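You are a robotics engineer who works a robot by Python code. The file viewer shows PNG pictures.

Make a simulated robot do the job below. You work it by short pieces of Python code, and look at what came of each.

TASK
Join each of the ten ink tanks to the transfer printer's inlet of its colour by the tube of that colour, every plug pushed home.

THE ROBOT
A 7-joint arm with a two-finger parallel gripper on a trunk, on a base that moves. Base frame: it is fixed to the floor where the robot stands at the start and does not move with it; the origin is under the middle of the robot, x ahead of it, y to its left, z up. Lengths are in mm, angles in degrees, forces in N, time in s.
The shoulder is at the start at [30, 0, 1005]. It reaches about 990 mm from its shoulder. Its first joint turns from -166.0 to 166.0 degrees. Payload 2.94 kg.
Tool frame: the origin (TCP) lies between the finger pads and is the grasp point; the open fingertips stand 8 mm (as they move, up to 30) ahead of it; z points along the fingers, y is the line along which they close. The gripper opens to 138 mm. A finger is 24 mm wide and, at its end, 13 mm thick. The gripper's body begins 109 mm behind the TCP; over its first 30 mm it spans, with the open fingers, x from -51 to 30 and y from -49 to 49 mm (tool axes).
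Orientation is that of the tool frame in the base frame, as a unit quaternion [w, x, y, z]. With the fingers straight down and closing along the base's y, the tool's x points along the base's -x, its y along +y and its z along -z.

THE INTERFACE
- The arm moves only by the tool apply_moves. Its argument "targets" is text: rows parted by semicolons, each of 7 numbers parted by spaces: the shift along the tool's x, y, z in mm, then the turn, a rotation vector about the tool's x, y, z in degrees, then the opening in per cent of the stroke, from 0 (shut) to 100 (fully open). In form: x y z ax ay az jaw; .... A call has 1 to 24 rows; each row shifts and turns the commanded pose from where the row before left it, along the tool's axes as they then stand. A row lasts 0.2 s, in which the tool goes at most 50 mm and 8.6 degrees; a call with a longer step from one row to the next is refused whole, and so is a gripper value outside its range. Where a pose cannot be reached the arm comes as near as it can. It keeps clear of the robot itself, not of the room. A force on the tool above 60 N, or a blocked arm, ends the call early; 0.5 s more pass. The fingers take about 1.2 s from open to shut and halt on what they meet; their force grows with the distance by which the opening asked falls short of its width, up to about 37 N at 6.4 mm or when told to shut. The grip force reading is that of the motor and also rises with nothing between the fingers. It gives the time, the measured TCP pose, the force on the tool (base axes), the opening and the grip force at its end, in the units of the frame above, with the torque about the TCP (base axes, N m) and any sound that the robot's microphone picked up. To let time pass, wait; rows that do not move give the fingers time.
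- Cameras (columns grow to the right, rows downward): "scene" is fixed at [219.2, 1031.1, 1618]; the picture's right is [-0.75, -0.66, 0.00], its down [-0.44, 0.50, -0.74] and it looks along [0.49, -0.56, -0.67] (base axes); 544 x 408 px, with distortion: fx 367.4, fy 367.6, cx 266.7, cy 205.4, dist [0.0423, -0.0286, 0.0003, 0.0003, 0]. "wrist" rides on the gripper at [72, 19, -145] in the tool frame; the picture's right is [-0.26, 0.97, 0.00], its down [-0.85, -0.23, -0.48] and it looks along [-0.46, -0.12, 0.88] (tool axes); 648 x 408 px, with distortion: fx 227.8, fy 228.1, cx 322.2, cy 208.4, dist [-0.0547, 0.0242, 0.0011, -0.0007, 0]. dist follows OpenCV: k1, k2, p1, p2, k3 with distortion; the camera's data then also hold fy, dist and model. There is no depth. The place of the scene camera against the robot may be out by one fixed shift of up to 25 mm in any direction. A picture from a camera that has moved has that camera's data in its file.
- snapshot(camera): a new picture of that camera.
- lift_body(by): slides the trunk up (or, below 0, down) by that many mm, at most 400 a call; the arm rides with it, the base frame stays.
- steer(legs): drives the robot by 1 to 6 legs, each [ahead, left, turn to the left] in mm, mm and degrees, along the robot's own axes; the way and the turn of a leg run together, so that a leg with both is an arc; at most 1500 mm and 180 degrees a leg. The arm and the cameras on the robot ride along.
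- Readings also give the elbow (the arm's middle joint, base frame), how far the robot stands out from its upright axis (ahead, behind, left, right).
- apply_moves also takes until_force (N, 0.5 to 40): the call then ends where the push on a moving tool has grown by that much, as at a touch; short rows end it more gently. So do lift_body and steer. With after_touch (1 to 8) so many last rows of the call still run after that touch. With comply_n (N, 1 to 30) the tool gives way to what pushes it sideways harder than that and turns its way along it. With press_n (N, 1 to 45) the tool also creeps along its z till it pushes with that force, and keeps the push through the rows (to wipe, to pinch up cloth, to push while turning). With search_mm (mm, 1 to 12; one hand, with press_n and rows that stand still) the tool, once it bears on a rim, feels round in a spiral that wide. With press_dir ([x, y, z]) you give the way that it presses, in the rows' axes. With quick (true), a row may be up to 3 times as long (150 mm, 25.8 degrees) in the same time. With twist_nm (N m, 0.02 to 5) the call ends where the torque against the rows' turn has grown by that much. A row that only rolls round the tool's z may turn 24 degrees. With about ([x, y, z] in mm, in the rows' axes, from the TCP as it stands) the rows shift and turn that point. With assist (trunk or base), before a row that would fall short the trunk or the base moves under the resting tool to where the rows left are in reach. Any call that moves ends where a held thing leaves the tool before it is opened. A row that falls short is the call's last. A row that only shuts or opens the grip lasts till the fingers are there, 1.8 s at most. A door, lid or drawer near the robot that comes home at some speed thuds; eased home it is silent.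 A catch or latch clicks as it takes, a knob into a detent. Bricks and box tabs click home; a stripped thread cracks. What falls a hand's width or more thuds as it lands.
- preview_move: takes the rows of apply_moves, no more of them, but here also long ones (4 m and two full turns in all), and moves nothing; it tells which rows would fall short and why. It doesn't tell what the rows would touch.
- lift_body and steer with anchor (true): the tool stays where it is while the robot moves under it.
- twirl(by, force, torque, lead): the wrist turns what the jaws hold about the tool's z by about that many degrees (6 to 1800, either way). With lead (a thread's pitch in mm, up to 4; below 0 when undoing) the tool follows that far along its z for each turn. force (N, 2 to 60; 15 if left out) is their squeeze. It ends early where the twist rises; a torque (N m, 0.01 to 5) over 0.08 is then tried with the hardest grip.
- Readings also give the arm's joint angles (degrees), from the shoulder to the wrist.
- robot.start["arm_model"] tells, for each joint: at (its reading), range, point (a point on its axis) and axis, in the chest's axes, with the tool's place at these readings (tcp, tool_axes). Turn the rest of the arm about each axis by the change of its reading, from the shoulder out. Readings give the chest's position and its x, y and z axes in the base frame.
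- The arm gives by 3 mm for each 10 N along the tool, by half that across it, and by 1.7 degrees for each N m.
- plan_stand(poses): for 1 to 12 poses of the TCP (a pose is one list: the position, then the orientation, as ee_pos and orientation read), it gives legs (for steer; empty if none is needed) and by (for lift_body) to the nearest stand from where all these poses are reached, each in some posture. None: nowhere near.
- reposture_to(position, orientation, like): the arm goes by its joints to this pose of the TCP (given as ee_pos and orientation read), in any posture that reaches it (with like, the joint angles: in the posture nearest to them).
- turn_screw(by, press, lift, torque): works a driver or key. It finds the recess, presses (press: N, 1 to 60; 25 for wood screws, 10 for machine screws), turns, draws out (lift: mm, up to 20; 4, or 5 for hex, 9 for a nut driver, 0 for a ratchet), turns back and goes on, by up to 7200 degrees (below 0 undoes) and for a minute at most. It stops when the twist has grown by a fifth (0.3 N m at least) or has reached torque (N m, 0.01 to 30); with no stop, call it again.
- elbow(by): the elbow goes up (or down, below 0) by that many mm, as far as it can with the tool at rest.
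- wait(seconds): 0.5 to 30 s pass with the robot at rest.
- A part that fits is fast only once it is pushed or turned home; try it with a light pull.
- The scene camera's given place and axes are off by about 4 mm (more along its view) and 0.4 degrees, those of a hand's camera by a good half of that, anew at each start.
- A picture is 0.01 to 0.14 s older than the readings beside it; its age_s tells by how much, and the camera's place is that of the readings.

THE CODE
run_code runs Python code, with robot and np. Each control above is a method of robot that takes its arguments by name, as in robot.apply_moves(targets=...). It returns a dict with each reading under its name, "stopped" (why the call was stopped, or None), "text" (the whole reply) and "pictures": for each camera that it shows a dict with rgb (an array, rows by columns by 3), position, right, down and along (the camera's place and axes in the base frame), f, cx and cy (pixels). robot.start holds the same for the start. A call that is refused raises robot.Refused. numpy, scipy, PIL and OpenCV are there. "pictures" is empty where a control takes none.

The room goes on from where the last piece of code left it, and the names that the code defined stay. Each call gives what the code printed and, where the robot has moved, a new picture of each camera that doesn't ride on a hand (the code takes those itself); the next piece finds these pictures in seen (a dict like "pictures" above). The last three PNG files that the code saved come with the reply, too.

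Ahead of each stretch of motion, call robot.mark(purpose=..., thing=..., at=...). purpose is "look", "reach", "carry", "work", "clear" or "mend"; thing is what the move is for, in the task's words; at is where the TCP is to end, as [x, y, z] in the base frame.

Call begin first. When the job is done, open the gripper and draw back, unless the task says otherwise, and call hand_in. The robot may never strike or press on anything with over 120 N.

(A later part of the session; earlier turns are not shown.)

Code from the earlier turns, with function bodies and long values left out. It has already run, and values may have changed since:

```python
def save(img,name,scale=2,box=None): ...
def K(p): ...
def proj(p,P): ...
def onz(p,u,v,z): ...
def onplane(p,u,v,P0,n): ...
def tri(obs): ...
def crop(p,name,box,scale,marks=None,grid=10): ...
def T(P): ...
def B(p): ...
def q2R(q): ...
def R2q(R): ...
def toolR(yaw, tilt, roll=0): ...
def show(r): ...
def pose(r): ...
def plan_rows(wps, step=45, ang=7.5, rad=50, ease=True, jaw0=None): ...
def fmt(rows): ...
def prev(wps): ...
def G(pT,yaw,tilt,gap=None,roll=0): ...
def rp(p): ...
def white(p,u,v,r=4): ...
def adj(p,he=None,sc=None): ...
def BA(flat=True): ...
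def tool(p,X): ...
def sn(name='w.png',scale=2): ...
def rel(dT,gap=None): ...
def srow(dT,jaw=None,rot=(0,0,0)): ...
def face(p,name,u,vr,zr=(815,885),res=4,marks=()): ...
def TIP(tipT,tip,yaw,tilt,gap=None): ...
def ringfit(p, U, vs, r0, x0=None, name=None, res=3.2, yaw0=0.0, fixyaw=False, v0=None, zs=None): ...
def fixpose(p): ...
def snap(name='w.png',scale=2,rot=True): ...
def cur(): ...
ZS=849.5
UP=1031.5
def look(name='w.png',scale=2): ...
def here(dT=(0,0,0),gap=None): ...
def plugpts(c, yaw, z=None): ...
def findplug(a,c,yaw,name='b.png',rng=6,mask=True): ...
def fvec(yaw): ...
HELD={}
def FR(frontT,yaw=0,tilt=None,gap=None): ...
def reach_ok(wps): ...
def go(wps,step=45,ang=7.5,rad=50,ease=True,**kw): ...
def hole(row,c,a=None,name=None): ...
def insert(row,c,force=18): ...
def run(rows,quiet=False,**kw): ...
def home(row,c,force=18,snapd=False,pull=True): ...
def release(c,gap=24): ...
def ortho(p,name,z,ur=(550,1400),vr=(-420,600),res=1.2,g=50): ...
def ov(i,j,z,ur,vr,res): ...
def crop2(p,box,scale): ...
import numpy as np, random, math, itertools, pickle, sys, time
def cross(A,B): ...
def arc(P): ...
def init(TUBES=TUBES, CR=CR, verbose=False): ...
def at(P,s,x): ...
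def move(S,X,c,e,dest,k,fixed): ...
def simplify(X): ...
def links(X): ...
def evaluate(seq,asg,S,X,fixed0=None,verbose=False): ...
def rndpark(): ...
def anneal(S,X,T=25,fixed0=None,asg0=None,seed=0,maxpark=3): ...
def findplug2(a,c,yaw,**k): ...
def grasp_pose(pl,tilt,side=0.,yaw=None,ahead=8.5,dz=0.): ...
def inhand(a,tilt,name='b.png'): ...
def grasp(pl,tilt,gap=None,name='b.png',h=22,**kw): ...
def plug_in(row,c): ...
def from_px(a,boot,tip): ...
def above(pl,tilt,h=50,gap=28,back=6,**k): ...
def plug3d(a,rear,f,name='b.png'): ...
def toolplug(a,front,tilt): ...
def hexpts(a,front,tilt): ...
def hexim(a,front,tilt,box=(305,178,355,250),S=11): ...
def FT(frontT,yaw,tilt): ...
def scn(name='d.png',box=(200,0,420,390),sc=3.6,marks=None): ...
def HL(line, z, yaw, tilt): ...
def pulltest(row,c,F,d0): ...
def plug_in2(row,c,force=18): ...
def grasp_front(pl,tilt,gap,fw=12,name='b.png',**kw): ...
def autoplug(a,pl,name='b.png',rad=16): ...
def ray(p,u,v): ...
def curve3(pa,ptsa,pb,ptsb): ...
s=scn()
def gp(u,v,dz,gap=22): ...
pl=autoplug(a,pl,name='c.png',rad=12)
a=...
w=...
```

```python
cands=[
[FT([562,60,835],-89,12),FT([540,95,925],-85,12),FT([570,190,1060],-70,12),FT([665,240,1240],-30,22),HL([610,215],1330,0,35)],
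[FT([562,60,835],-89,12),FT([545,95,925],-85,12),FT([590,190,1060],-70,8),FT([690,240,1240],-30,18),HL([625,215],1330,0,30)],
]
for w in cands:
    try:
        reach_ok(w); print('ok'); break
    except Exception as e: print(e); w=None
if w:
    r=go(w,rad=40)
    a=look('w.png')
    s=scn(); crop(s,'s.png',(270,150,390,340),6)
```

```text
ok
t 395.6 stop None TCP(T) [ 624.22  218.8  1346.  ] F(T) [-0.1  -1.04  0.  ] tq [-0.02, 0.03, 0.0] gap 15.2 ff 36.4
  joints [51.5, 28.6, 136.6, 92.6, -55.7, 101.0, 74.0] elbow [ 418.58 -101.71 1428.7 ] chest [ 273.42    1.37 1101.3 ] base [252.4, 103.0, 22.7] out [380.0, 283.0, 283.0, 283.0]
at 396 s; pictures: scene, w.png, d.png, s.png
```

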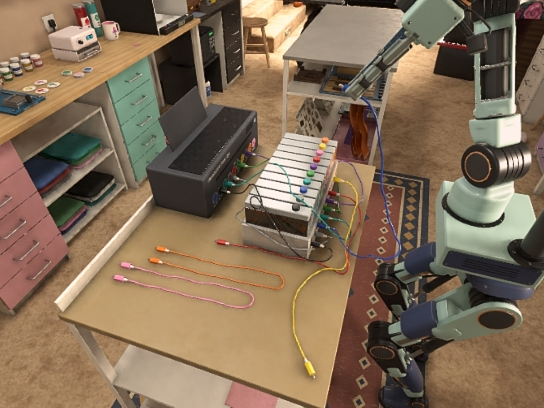

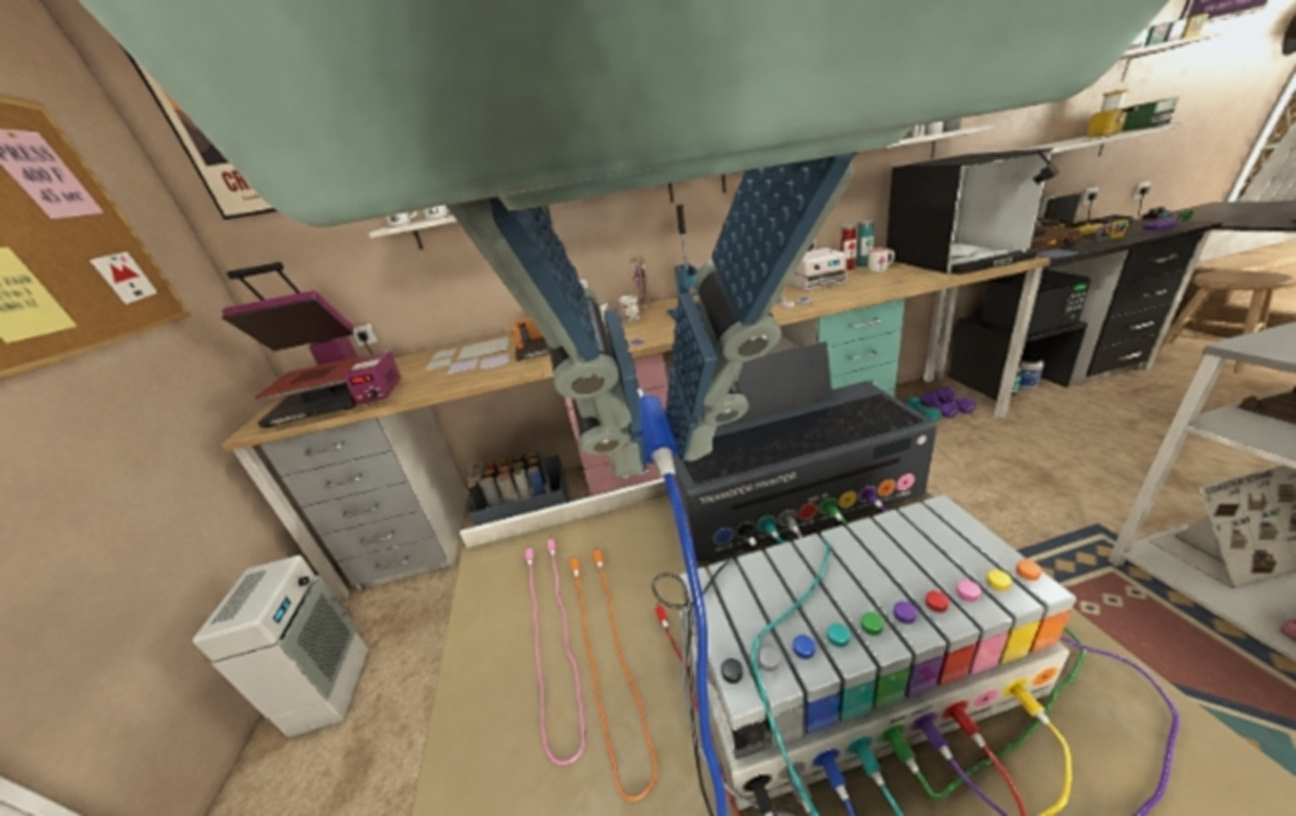

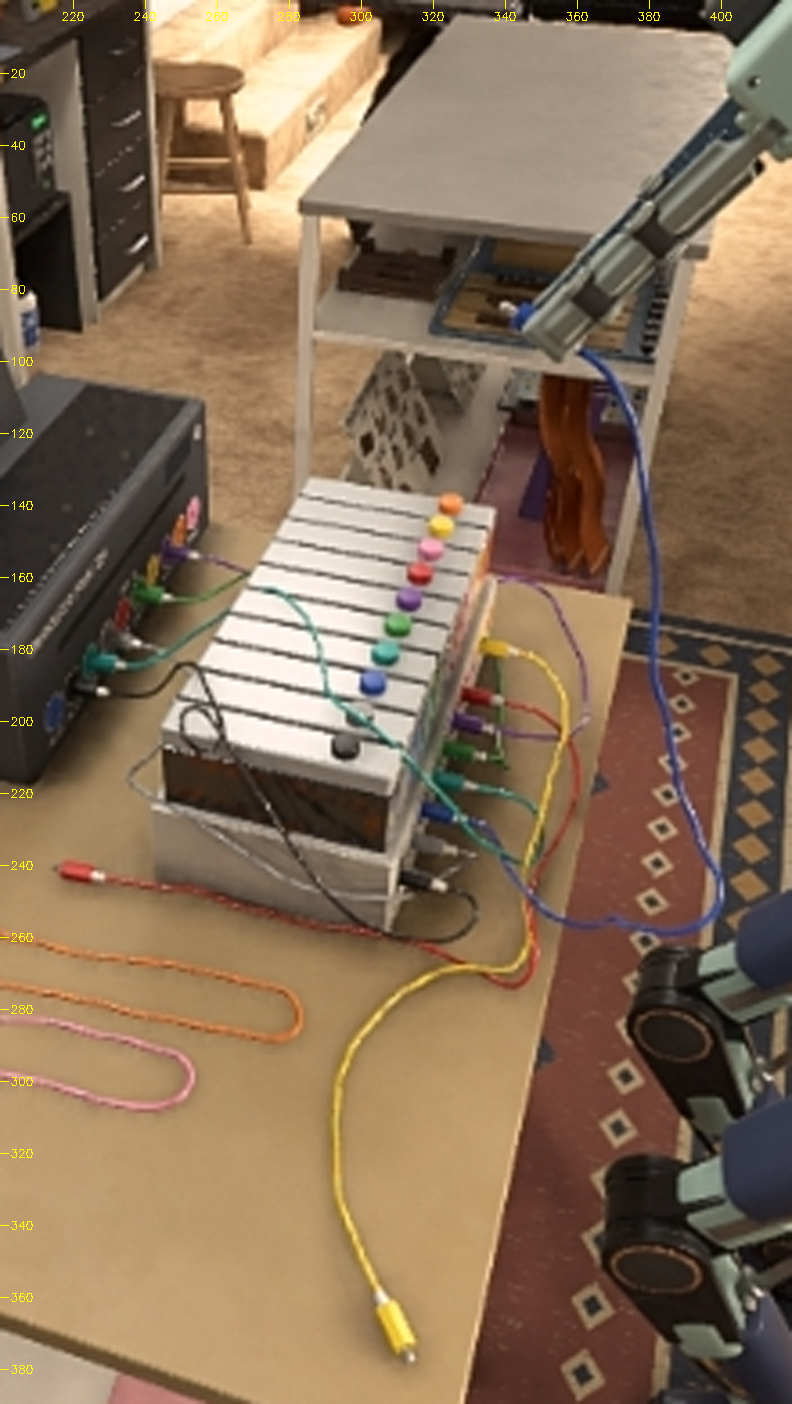

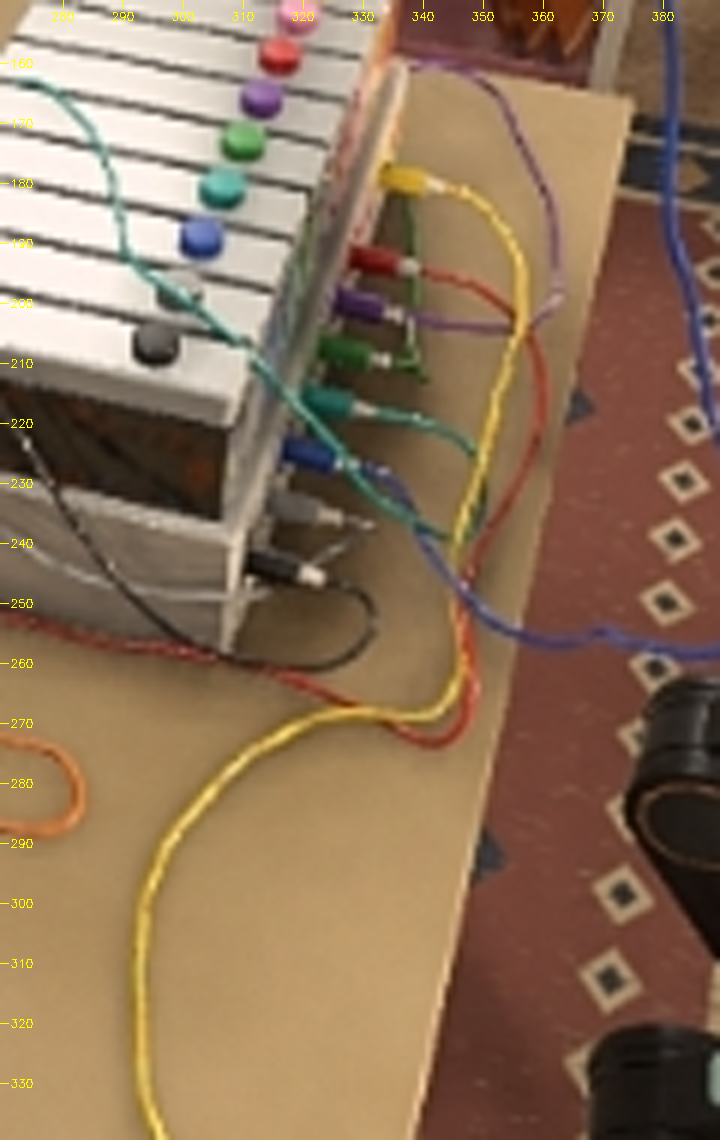

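```python
w=[FT([830,150,1370],0,46),FT([975,105,1360],0,52),FT([1000,80,1220],0,38),FT([1003,76,1020],0,18),FR([UP-24,75,900]),FR([UP-22,75,876])]
r=go(w,rad=50)
a=look('w.png')
_=hole('P','blue',a)
s=scn(); crop(s,'s.png',(190,120,380,300),5)
```

```text
t 400.6 stop None TCP(T) [988.32  80.75 900.4 ] F(T) [-0.02 -0.85 -0.7 ] tq [0.0, 0.01, 0.02] gap 15.2 ff 37.7
  joints [25.1, 76.7, 79.6, 64.7, -81.1, 77.0, 39.4] elbow [ 639.5  -112.56 1176.8 ] chest [ 273.52    1.34 1100.9 ] base [252.4, 103.0, 22.7] out [741.0, 283.0, 283.0, 283.0]
ringfit [-0.13 -0.84 -0.71 -0.02 15.47  0.04] sd [0.49 0.39 0.63 0.06 0.04 0.09] n 250 mad 0.40325655306382746
hole T [1031.37   74.46  848.79] in tool [-31.44  -7.62  60.65] to go [ 20.48  -5.4  -27.35]
at 401 s; pictures: scene, w.png, d.png, s.png
```

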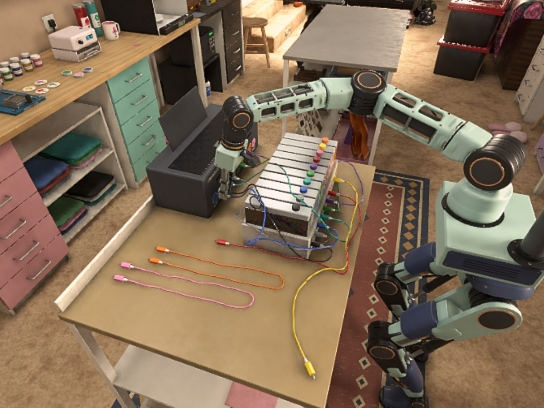

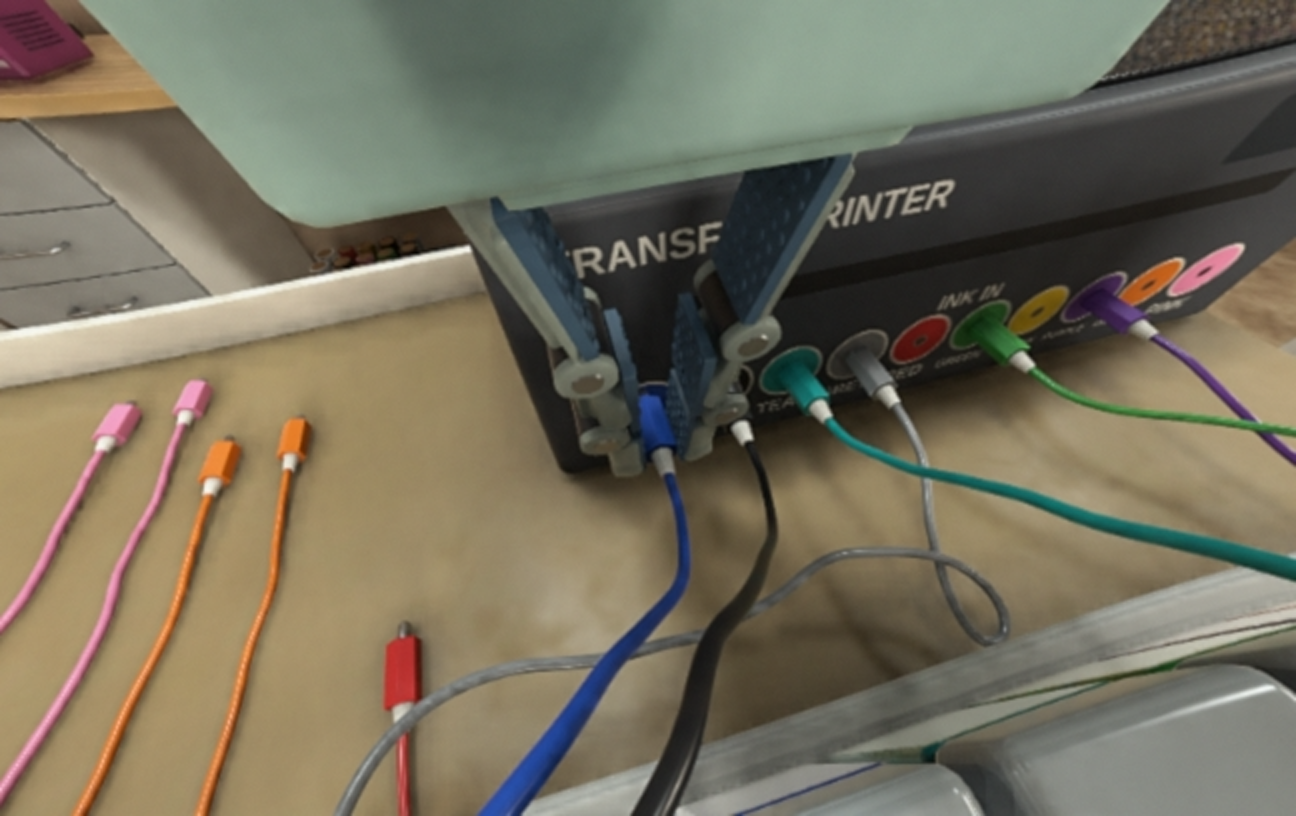

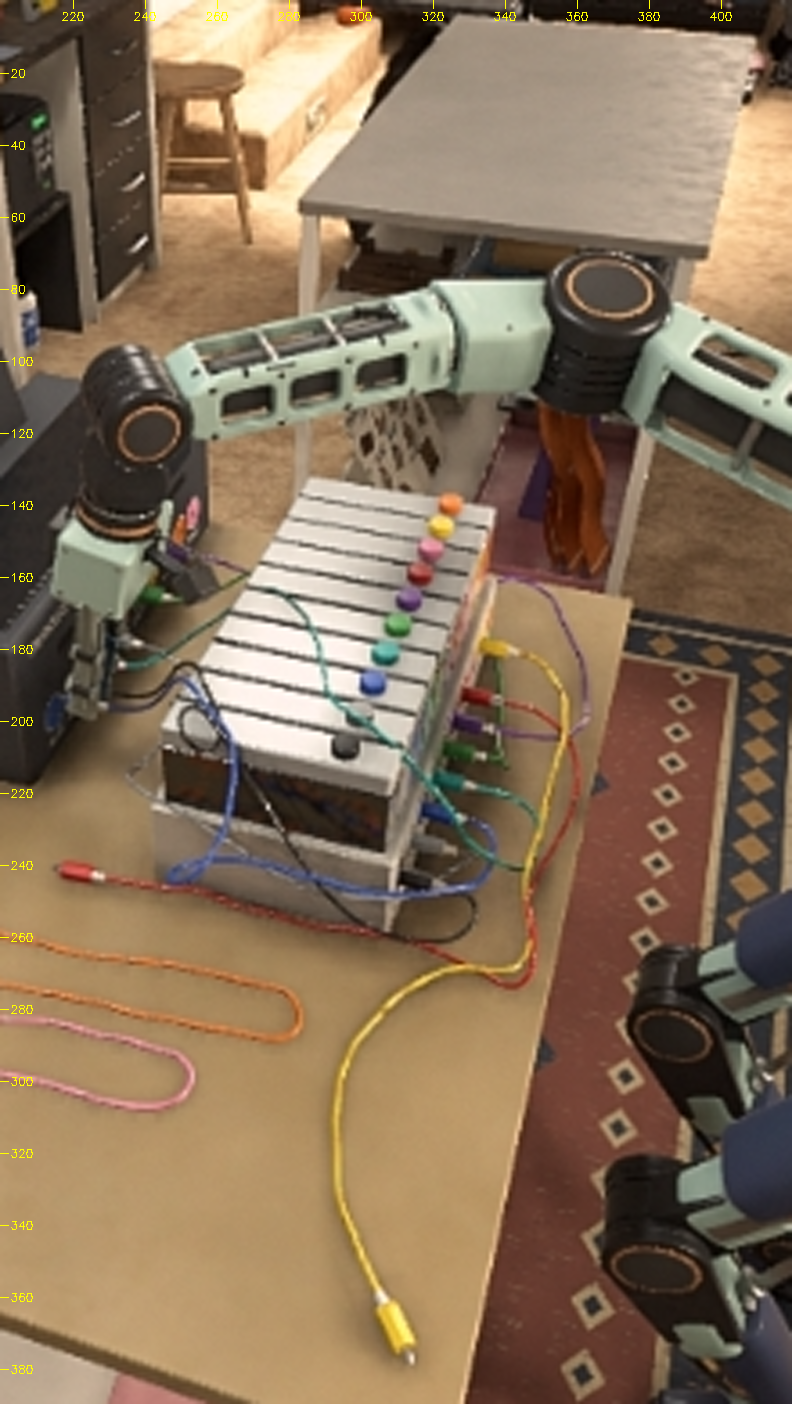

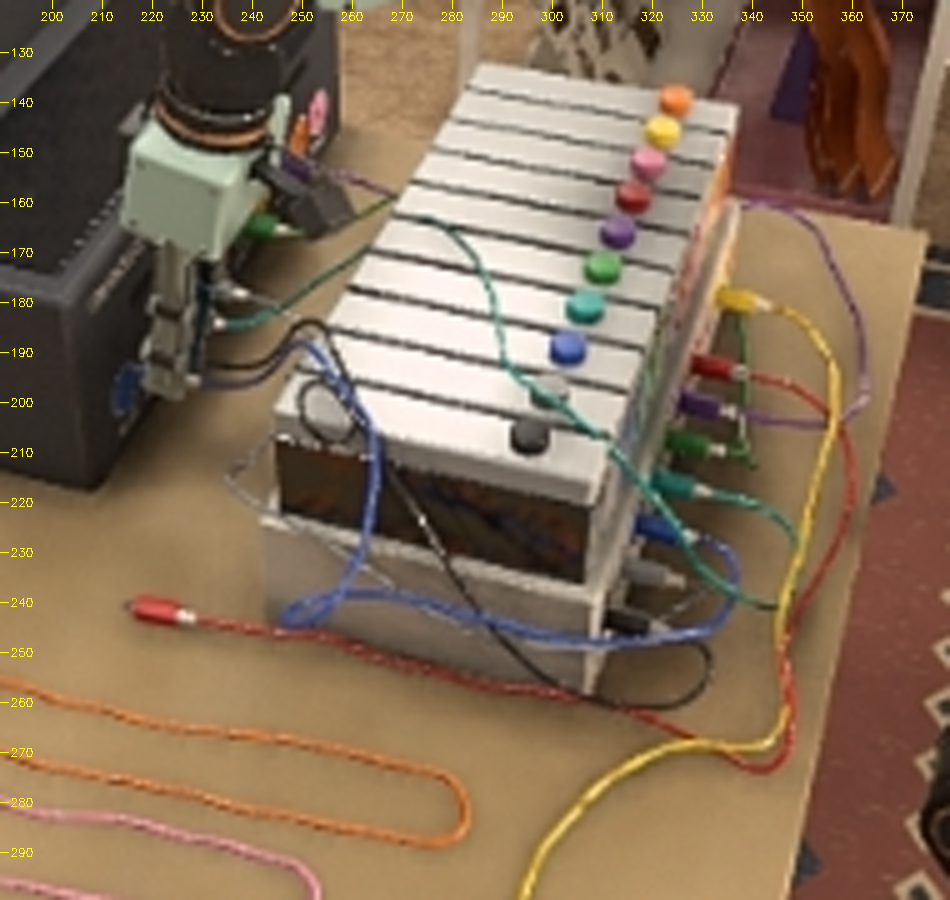

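```python
r=go([FR([UP-16,73.5,ZS+0.3],0)])
robot.mark(purpose='work',thing='blue tube plug into the printer',at=list(B([UP-24,75,878])))
r=plug_in2('P','blue')
a=look('w.png')
```

```text
t 401.3 stop None TCP(T) [992.49  74.53 874.5 ] F(T) [-1.19 -0.27 -0.7 ] tq [0.0, 0.0, 0.02] gap 15.2 ff 36.3
  joints [25.1, 78.3, 77.6, 64.4, -81.7, 74.8, 39.0] elbow [ 641.34 -113.08 1168.2 ] chest [ 273.15    1.49 1101.  ] base [252.4, 103.0, 22.7] out [744.0, 283.0, 283.0, 283.0]
ringfit [ 0.23  0.91  0.68  0.18 15.55  0.11] sd [0.59 0.43 0.62 0.08 0.04 0.09] n 220 mad 0.33377603568099096
hole T [1031.73   76.21  850.18] in tool [-32.57   0.36  32.44] to go [15.64  2.46  0.46]
F [-5.18  0.26  2.7 ] None
ringfit [ 2.3  -1.18 -1.01 -0.1  15.66 -0.05] sd [0.49 0.39 0.62 0.07 0.04 0.1 ] n 231 mad 0.3347322377571392
hole T [1033.8    74.12  848.49] in tool [-24.41  -2.82  33.83] to go [ 7.95 -0.78 -2.59]
  >> ['the tool went since the first touch: [6.8, 4.2, 1.3]', 'heard: snap', 'stopped in row 6: it sank and bears again, or is held from two sides; the commanded pose is now the measured o']
search: F [-3.4  -0.14  3.5 ] snap True
ringfit [-0.34  0.54  0.4   0.09 15.66  0.18] sd [0.37 0.34 0.5  0.05 0.04 0.07] n 246 mad 0.38184334765640404
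hole T [1031.16   75.84  849.9 ] in tool [-16.31  -2.25  31.79] to go [-0.45 -0.35 -2.25]
pull 2.859487671975727 [2.49 0.75 2.13]
ringfit [-1.34  1.34  1.98  0.3  15.56  0.39] sd [0.38 0.35 0.53 0.05 0.04 0.08] n 235 mad 0.3447066168002167
hole T [1030.16   76.64  851.48] in tool [-15.83  -1.61  30.48] to go [-1.16  0.33 -1.09]
HELD
at 421 s; pictures: scene, w.png
```

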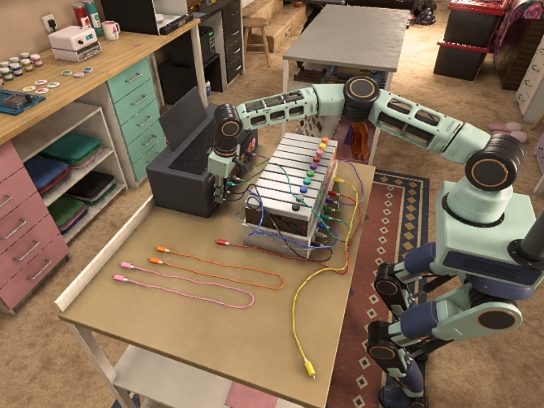

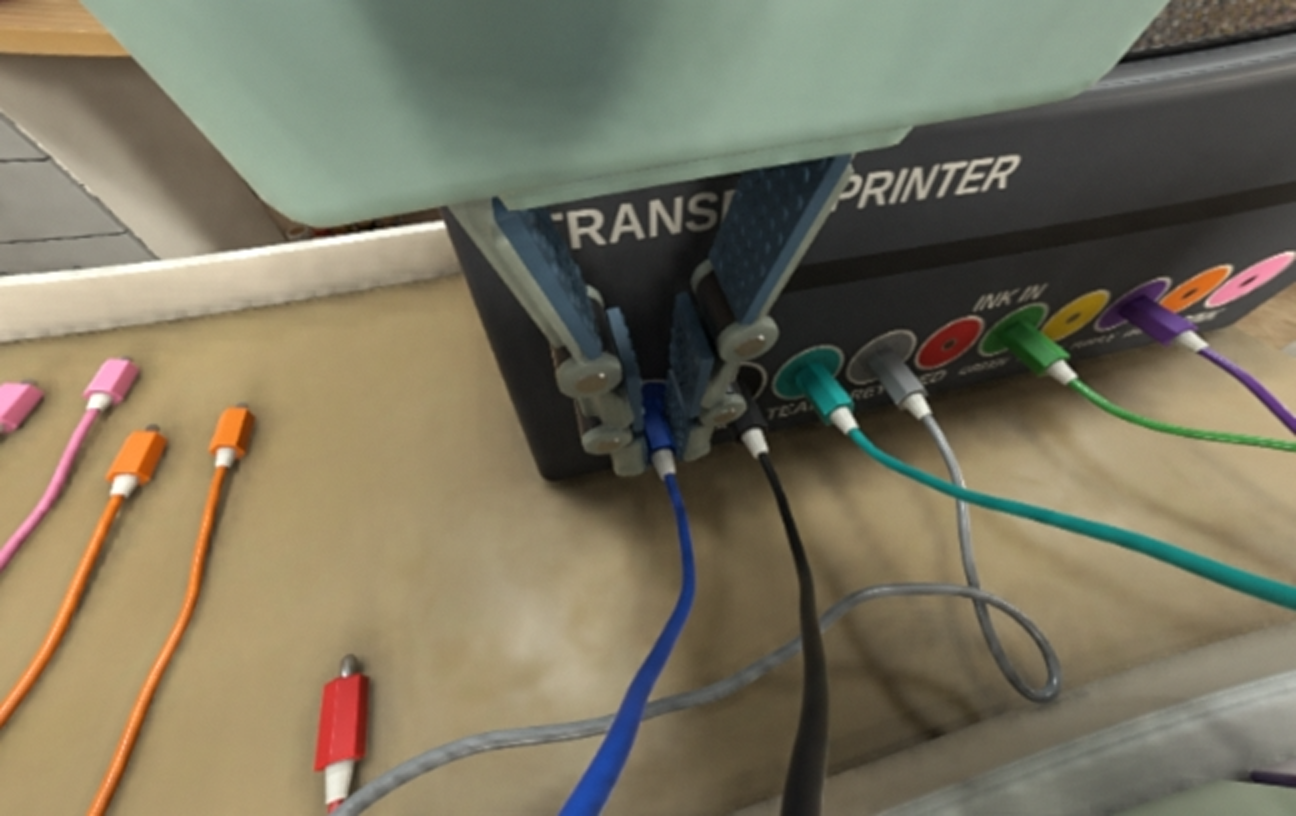

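```python
s=scn()
crop(s,'s.png',(285,340,335,390),14)
pl=from_px(s,(305.8,360.3),(313.8,377.3)); print(pl)
print(robot.start['arm_model'])
```

```text
from px [620.51 482.66] 130.04591395532327 len 39.79147412115834
[620.51 482.66 130.05]
{'at': [-17.45, 8.83, 41.69, 68.05, -6.07, 105.23, 57.21], 'range': [[-164.0, 164.0], [-84.0, 118.0], [-147.0, 147.0], [2.0, 147.0], [-164.0, 164.0], [-115.0, 115.0], [-172.0, 172.0]], 'point': [[30.0, 0.0, -140.0], [30.0, 0.0, 0.0], [45.8, 5.0, 106.7], [100.0, 45.9, 351.8], [156.7, 127.2, 414.1], [281.1, 320.2, 476.7], [281.1, 320.2, 406.7]], 'axis': [[0.0, 0.0, -1.0], [-0.2999, 0.954, 0.0], [0.1465, 0.046, 0.9881], [-0.851, 0.5152, 0.1021], [0.5226, 0.811, 0.263], [-0.8406, 0.5416, 0.0001], [0.0001, 0.0003, -1.0]], 'slides': [False, False, False, False, False, False, False], 'tcp': [281.1, 320.3, 204.7], 'tool_axes': [[-1.0, 0.0001, -0.0001], [0.0001, 1.0, 0.0003], [0.0001, 0.0003, -1.0]]}
at 421 s; pictures: d.png, s.png
```

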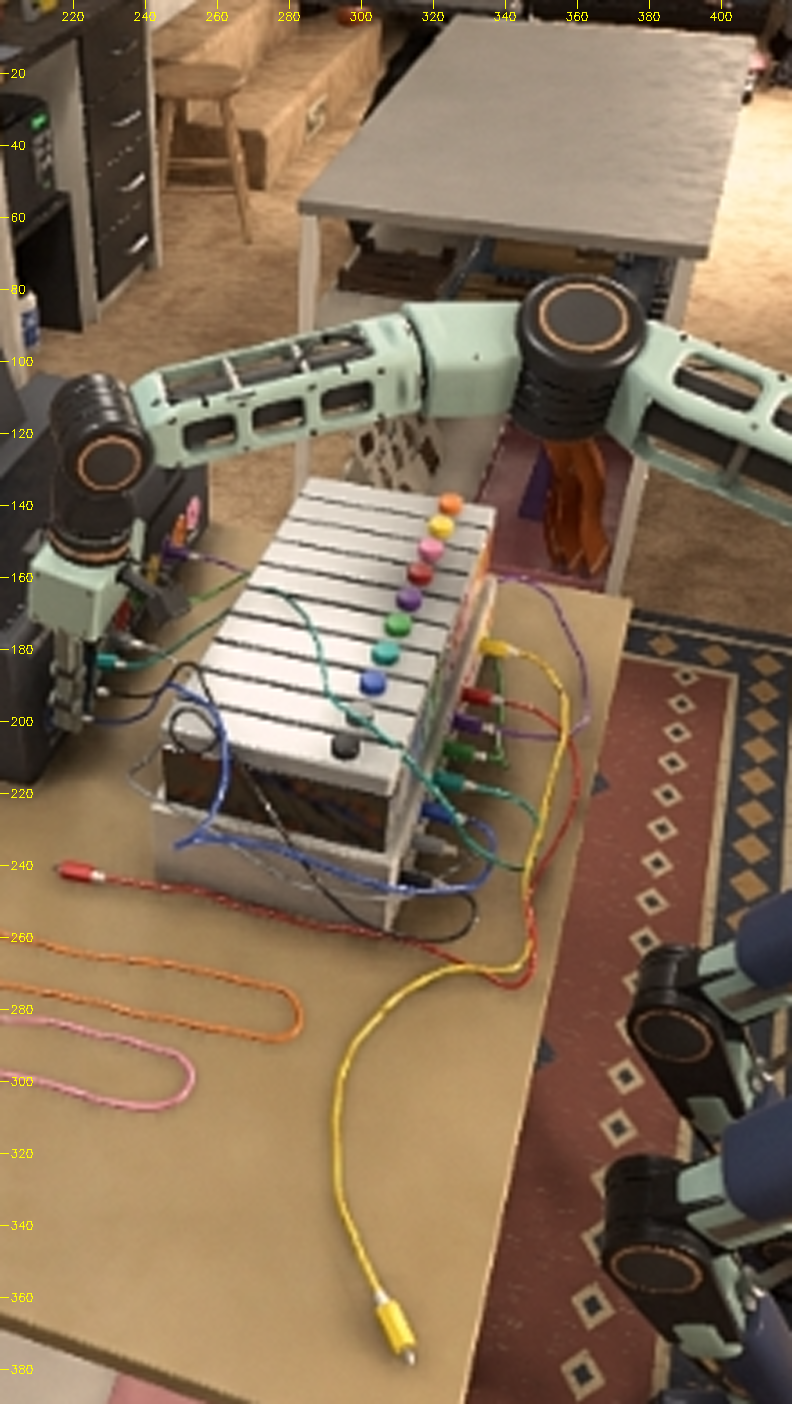

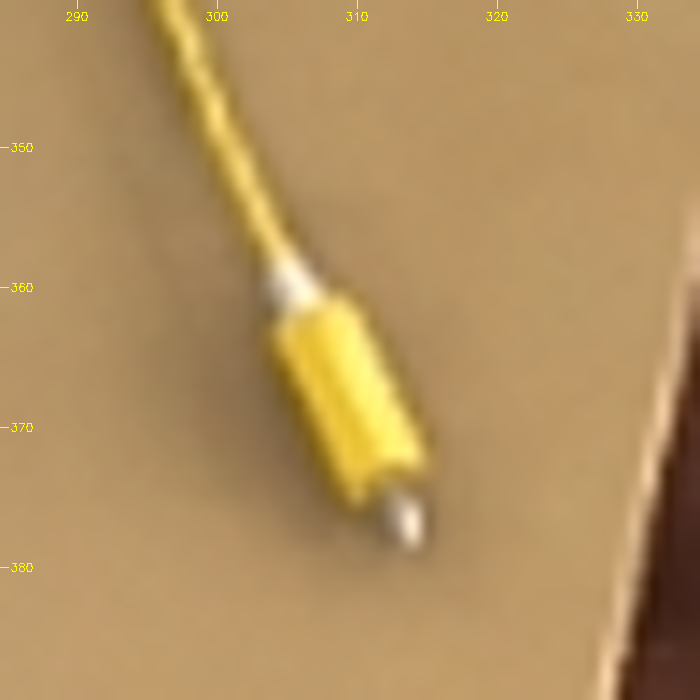

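```python
release('blue')
robot.mark(purpose='reach',thing='yellow tube, loose plug',at=list(B([618,486,832])))
w=[here((-8,0,60),24),G([985,110,1025],5,12,24),G([820,340,1010],65,12,26),above(pl,12,h=36,gap=26,back=4)]
r=go(w,rad=60)
a=look('w.png')
pl=autoplug(a,pl,name='c.png',rad=14); print(pl)
```

```text
t 426.7 stop None TCP(T) [620.25 478.06 867.4 ] F(T) [ 0.89 -0.47  1.  ] tq [-0.01, 0.02, -0.02] gap 25.1 ff 0.1
  joints [-7.2, 81.0, 85.6, 87.4, -73.8, 76.4, -36.3] elbow [ 647.94   86.91 1153.6 ] chest [ 272.16    1.45 1098.5 ] base [252.4, 103.0, 22.7] out [456.0, 283.0, 507.0, 283.0]
boot [622.68 480.92 807.3 ] yaw 149.04591395532327
plug rear [620.57 484.23 130.3 ] score 2.08
[620.57 484.23 130.3 ]
at 427 s; pictures: scene, w.png, c.png
```

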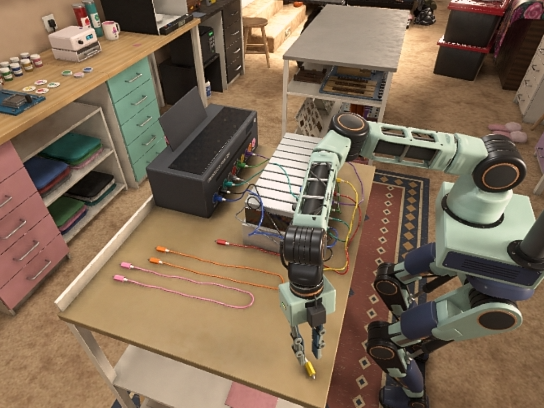

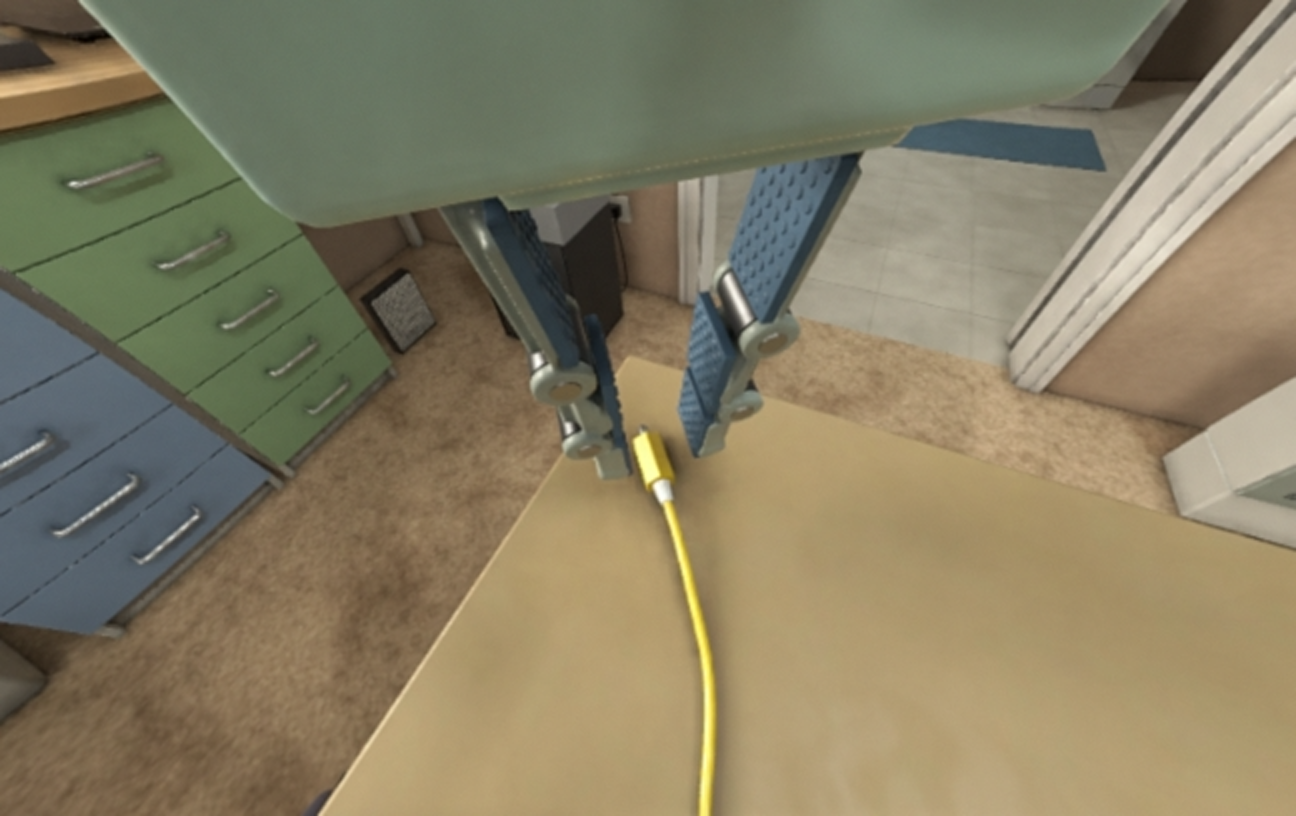

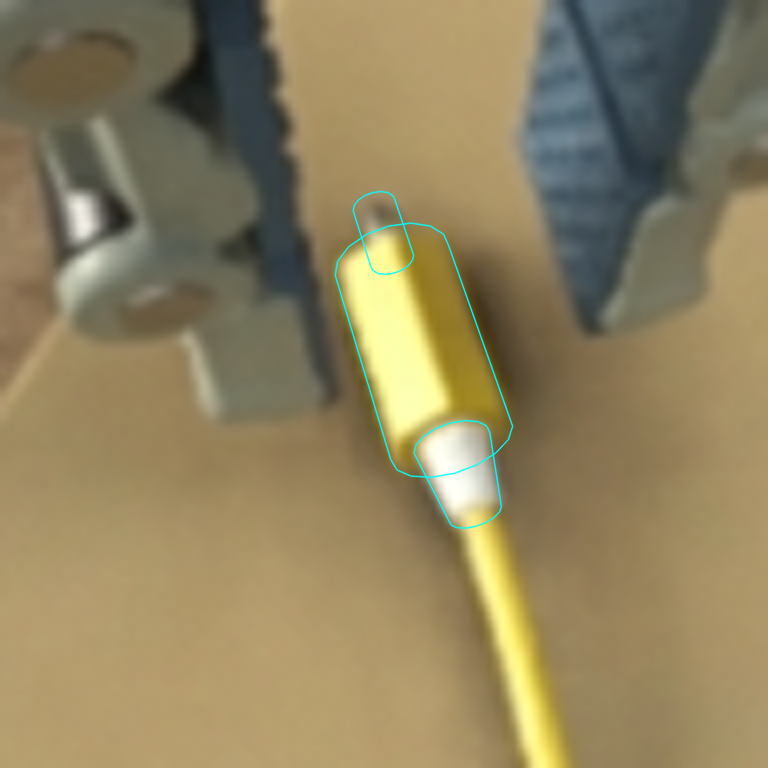

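```python
r=grasp(pl,12,gap=26,dz=-1.8)
print(HELD, {k:r[k] for k in r if k not in ('pictures','text')} if isinstance(r,dict) else r)
g=robot.snapshot(camera='wrist') if False else None
a=look()
if 13<a['gap']<17:
    robot.mark(purpose='carry',thing='yellow tube plug to the printer',at=list(B([UP-40,-159,905])))
    w=[FT([606,500,865],125,12),FT([645,420,1020],85,12),FT([695,250,1180],35,18),HL([610,60],1280,5,28),FT([830,-70,1365],0,44),FT([975,-115,1355],0,50)]
    r=go(w,rad=50)
    a=look('w.png')
    s=scn(); crop(s,'s.png',(240,100,390,300),5)
```

```text
t 428.4 stop None TCP(T) [616.15 485.   832.6 ] F(T) [ 0.24 -0.21 -0.7 ] tq [0.01, 0.01, -0.02] gap 14.9 ff 37.4
  joints [-8.4, 83.1, 82.5, 87.2, -75.5, 73.3, -36.9] elbow [ 651.3    92.56 1138.3 ] chest [ 272.2     1.54 1098.5 ] base [252.4, 103.0, 22.7] out [454.0, 283.0, 513.0, 283.0]
grasp err [-0.04 -0.54  1.68]
plug rear [621.83 482.96 126.26] score 2.95
front in tool [-16.46  -2.28  30.71] yaw diff -4.5
{'tilt': 12, 'front': array([-16.46,  -2.  ,  30.71])} {'position': array([471.43, 617.91, 960.67]), 'right': array([ 0.67,  0.74, -0.06]), 'down': array([ 0.55, -0.54, -0.64]), 'along': array([-0.51,  0.4 , -0.77]), 'f': 227.8, 'cx': 324.8, 'cy': 198.6, 'fy': 228.1, 'dist': array([-0.05,  0.02, -0.  ,  0.  ,  0.  ]), 'model': 'radial', 'age_s': 0.037, 'rgb': array([[[101,  82,  58],
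        [ 98,  80,  57],
        [ 97,  79,  57],
        ...,
        [ 70,  59,  46],
        [ 69,  59,  46],
        [ 67,  57,  46]],

       [[108,  90,  69],
        [107,  90,  69],
        [106,  89,  68],
        ...,
        [ 70,  58,  46],
        [ 69,  58,  46],
        [ 74,  64,  52]],

       [[ 97,  83,  67],
        [ 98,  84,  68],
        [ 97,  83,  66],
        ...,
        [ 68,  57,  44],
        [ 81,  71,  58],
        [113, 104,  91]],

       ...,

       [[114,  94,  70],
        [116,  95,  72],
        [116,  95,  72],
        ...,
        [171, 151, 109],
        [170, 150, 108],
        [172, 152, 110]],

       [[118,  97,  74],
        [118,  98,  75],
        [120,  99,  75],
        ...,
        [172, 151, 109],
        [171, 150, 109],
        [171, 151, 109]],

       [[120, 100,  76],
        [119,  99,  75],
        [119,  98,  74],
        ...,
        [173, 151, 111],
        [172, 151, 110],
        [172, 151, 109]]], shape=(408, 648, 3), dtype=uint8), 'R': array([[ 0.87, -0.46, -0.18],
       [-0.45, -0.89,  0.09],
       [-0.21, -0.  , -0.98]]), 'P': array([390.54, 680.78, 833.21]), 'gap': 14.9}
t 435.1 stop None TCP(T) [ 938.4  -116.73 1358.3 ] F(T) [-0.11 -0.28 -0.3 ] tq [0.0, -0.01, -0.03] gap 14.9 ff 36.6
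  joints [61.6, 53.5, 116.9, 71.1, -80.4, 77.3, 24.7] elbow [ 464.61 -230.43 1334.4 ] chest [ 272.93    2.01 1105.  ] base [252.3, 103.0, 22.7] out [694.0, 283.0, 283.0, 301.0]
at 436 s; pictures: scene, w.png, d.png, s.png
```

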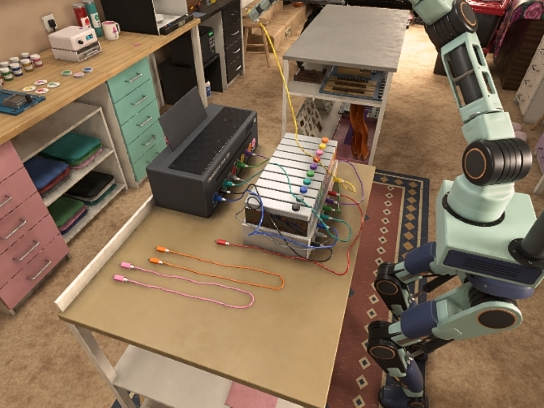

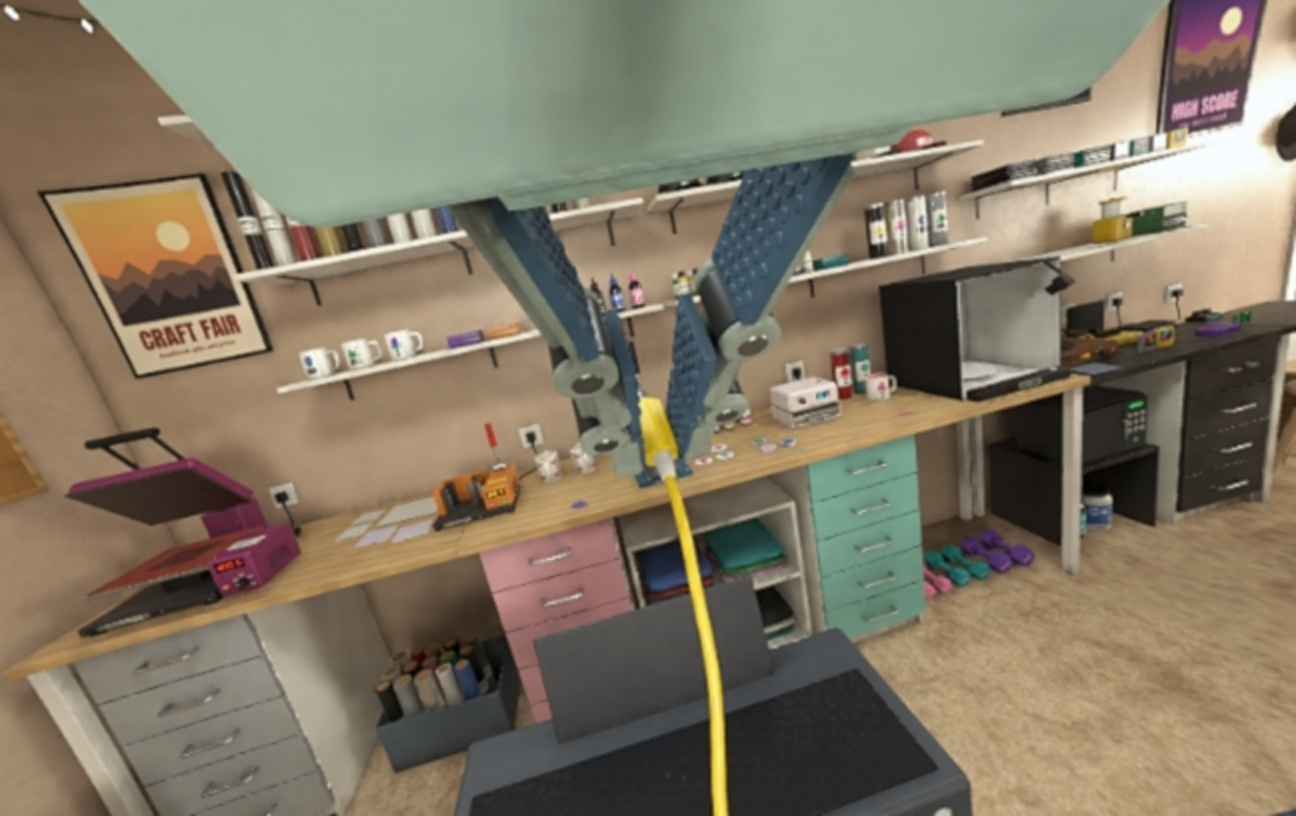

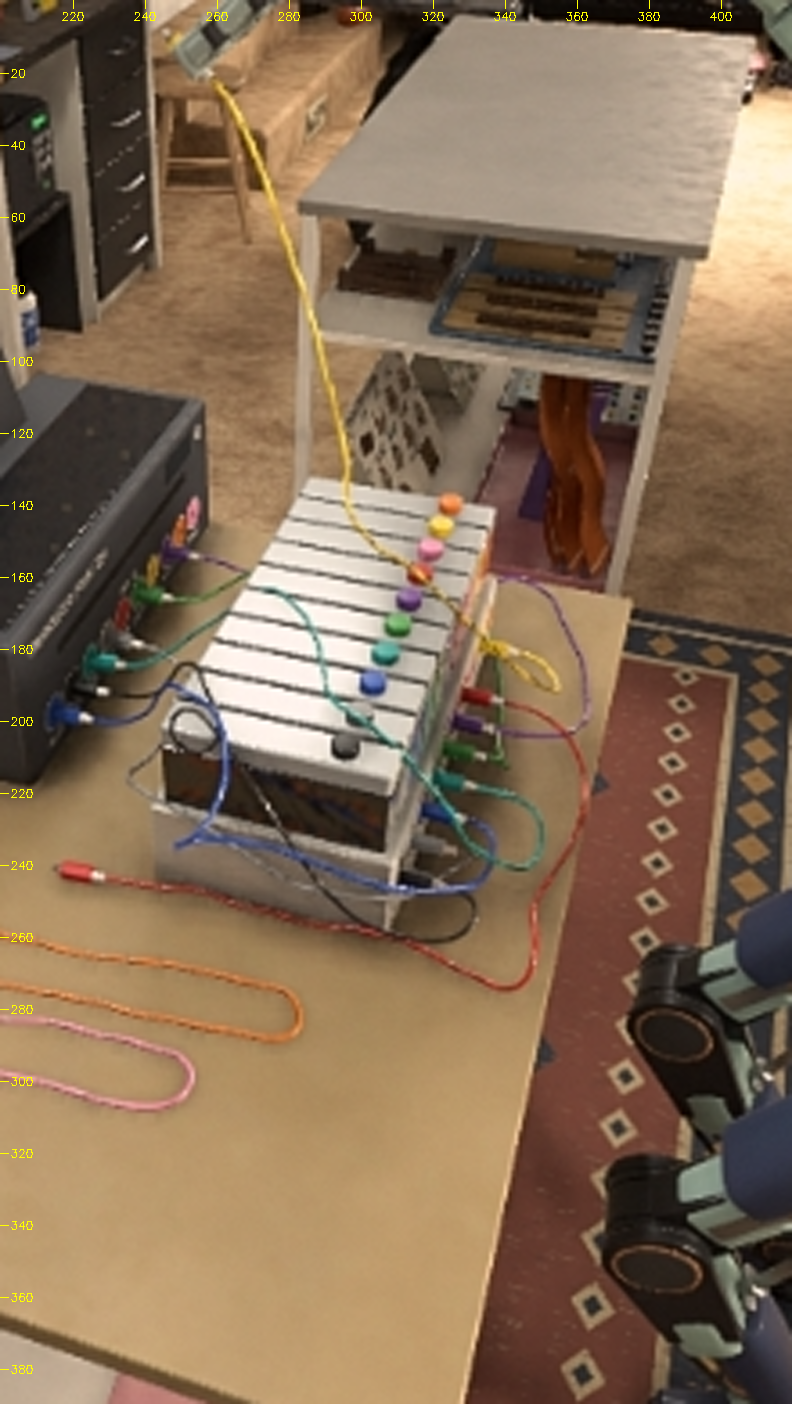

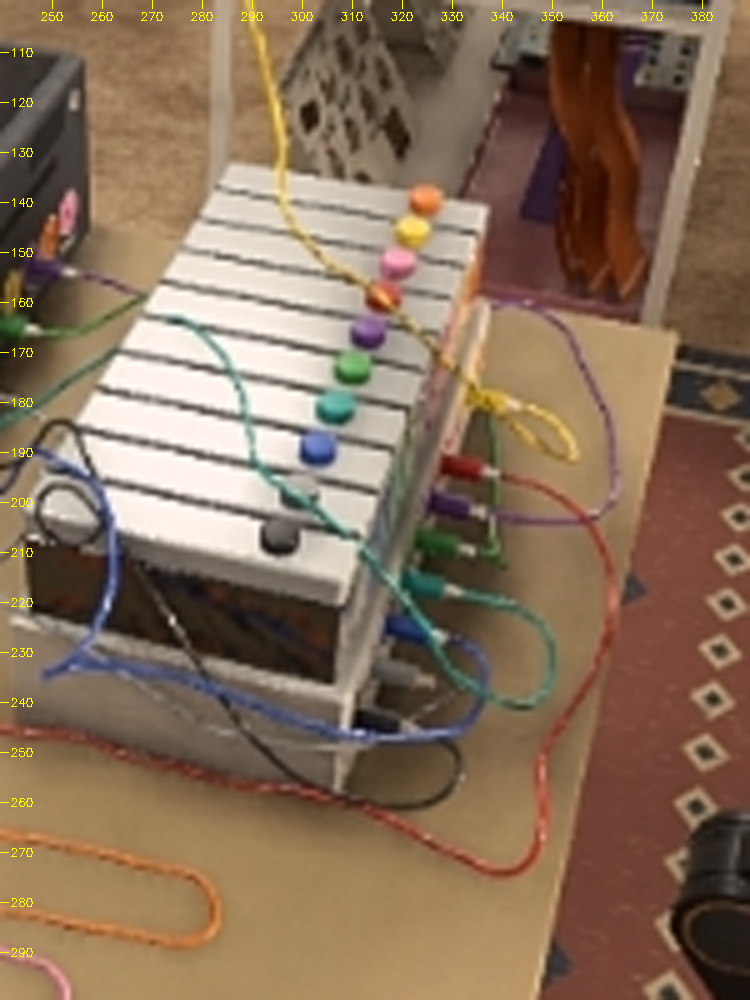

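```python
w=[FT([1000,-110,1220],0,38),FT([1003,-150,1020],0,18),FR([UP-25,-159,900]),FR([UP-22,-159,876])]
r=go(w,rad=50)
a=look('w.png')
_=hole('P','yellow',a)
s=scn(); crop(s,'s.png',(220,100,390,260),6)
```

```text
t 438.5 stop None TCP(T) [ 985.78 -156.69  902.7 ] F(T) [-1.65  0.45  0.7 ] tq [0.05, 0.04, 0.01] gap 14.9 ff 36.7
  joints [44.3, 82.9, 88.2, 59.3, -86.0, 80.8, 16.2] elbow [ 582.89 -217.17 1151.6 ] chest [ 271.98    2.07 1107.9 ] base [252.3, 103.0, 22.7] out [737.0, 283.0, 283.0, 289.0]
ringfit [ 0.24  0.28 -0.47  0.26 15.5   0.24] sd [0.08 0.06 0.09 0.03 0.03 0.03] n 270 mad 0.16518880745503495
hole T [1031.74 -158.42  849.03] in tool [-32.8   -3.16  61.2 ] to go [ 22.2   -1.19 -26.53]
at 438 s; pictures: scene, w.png, d.png, s.png
```

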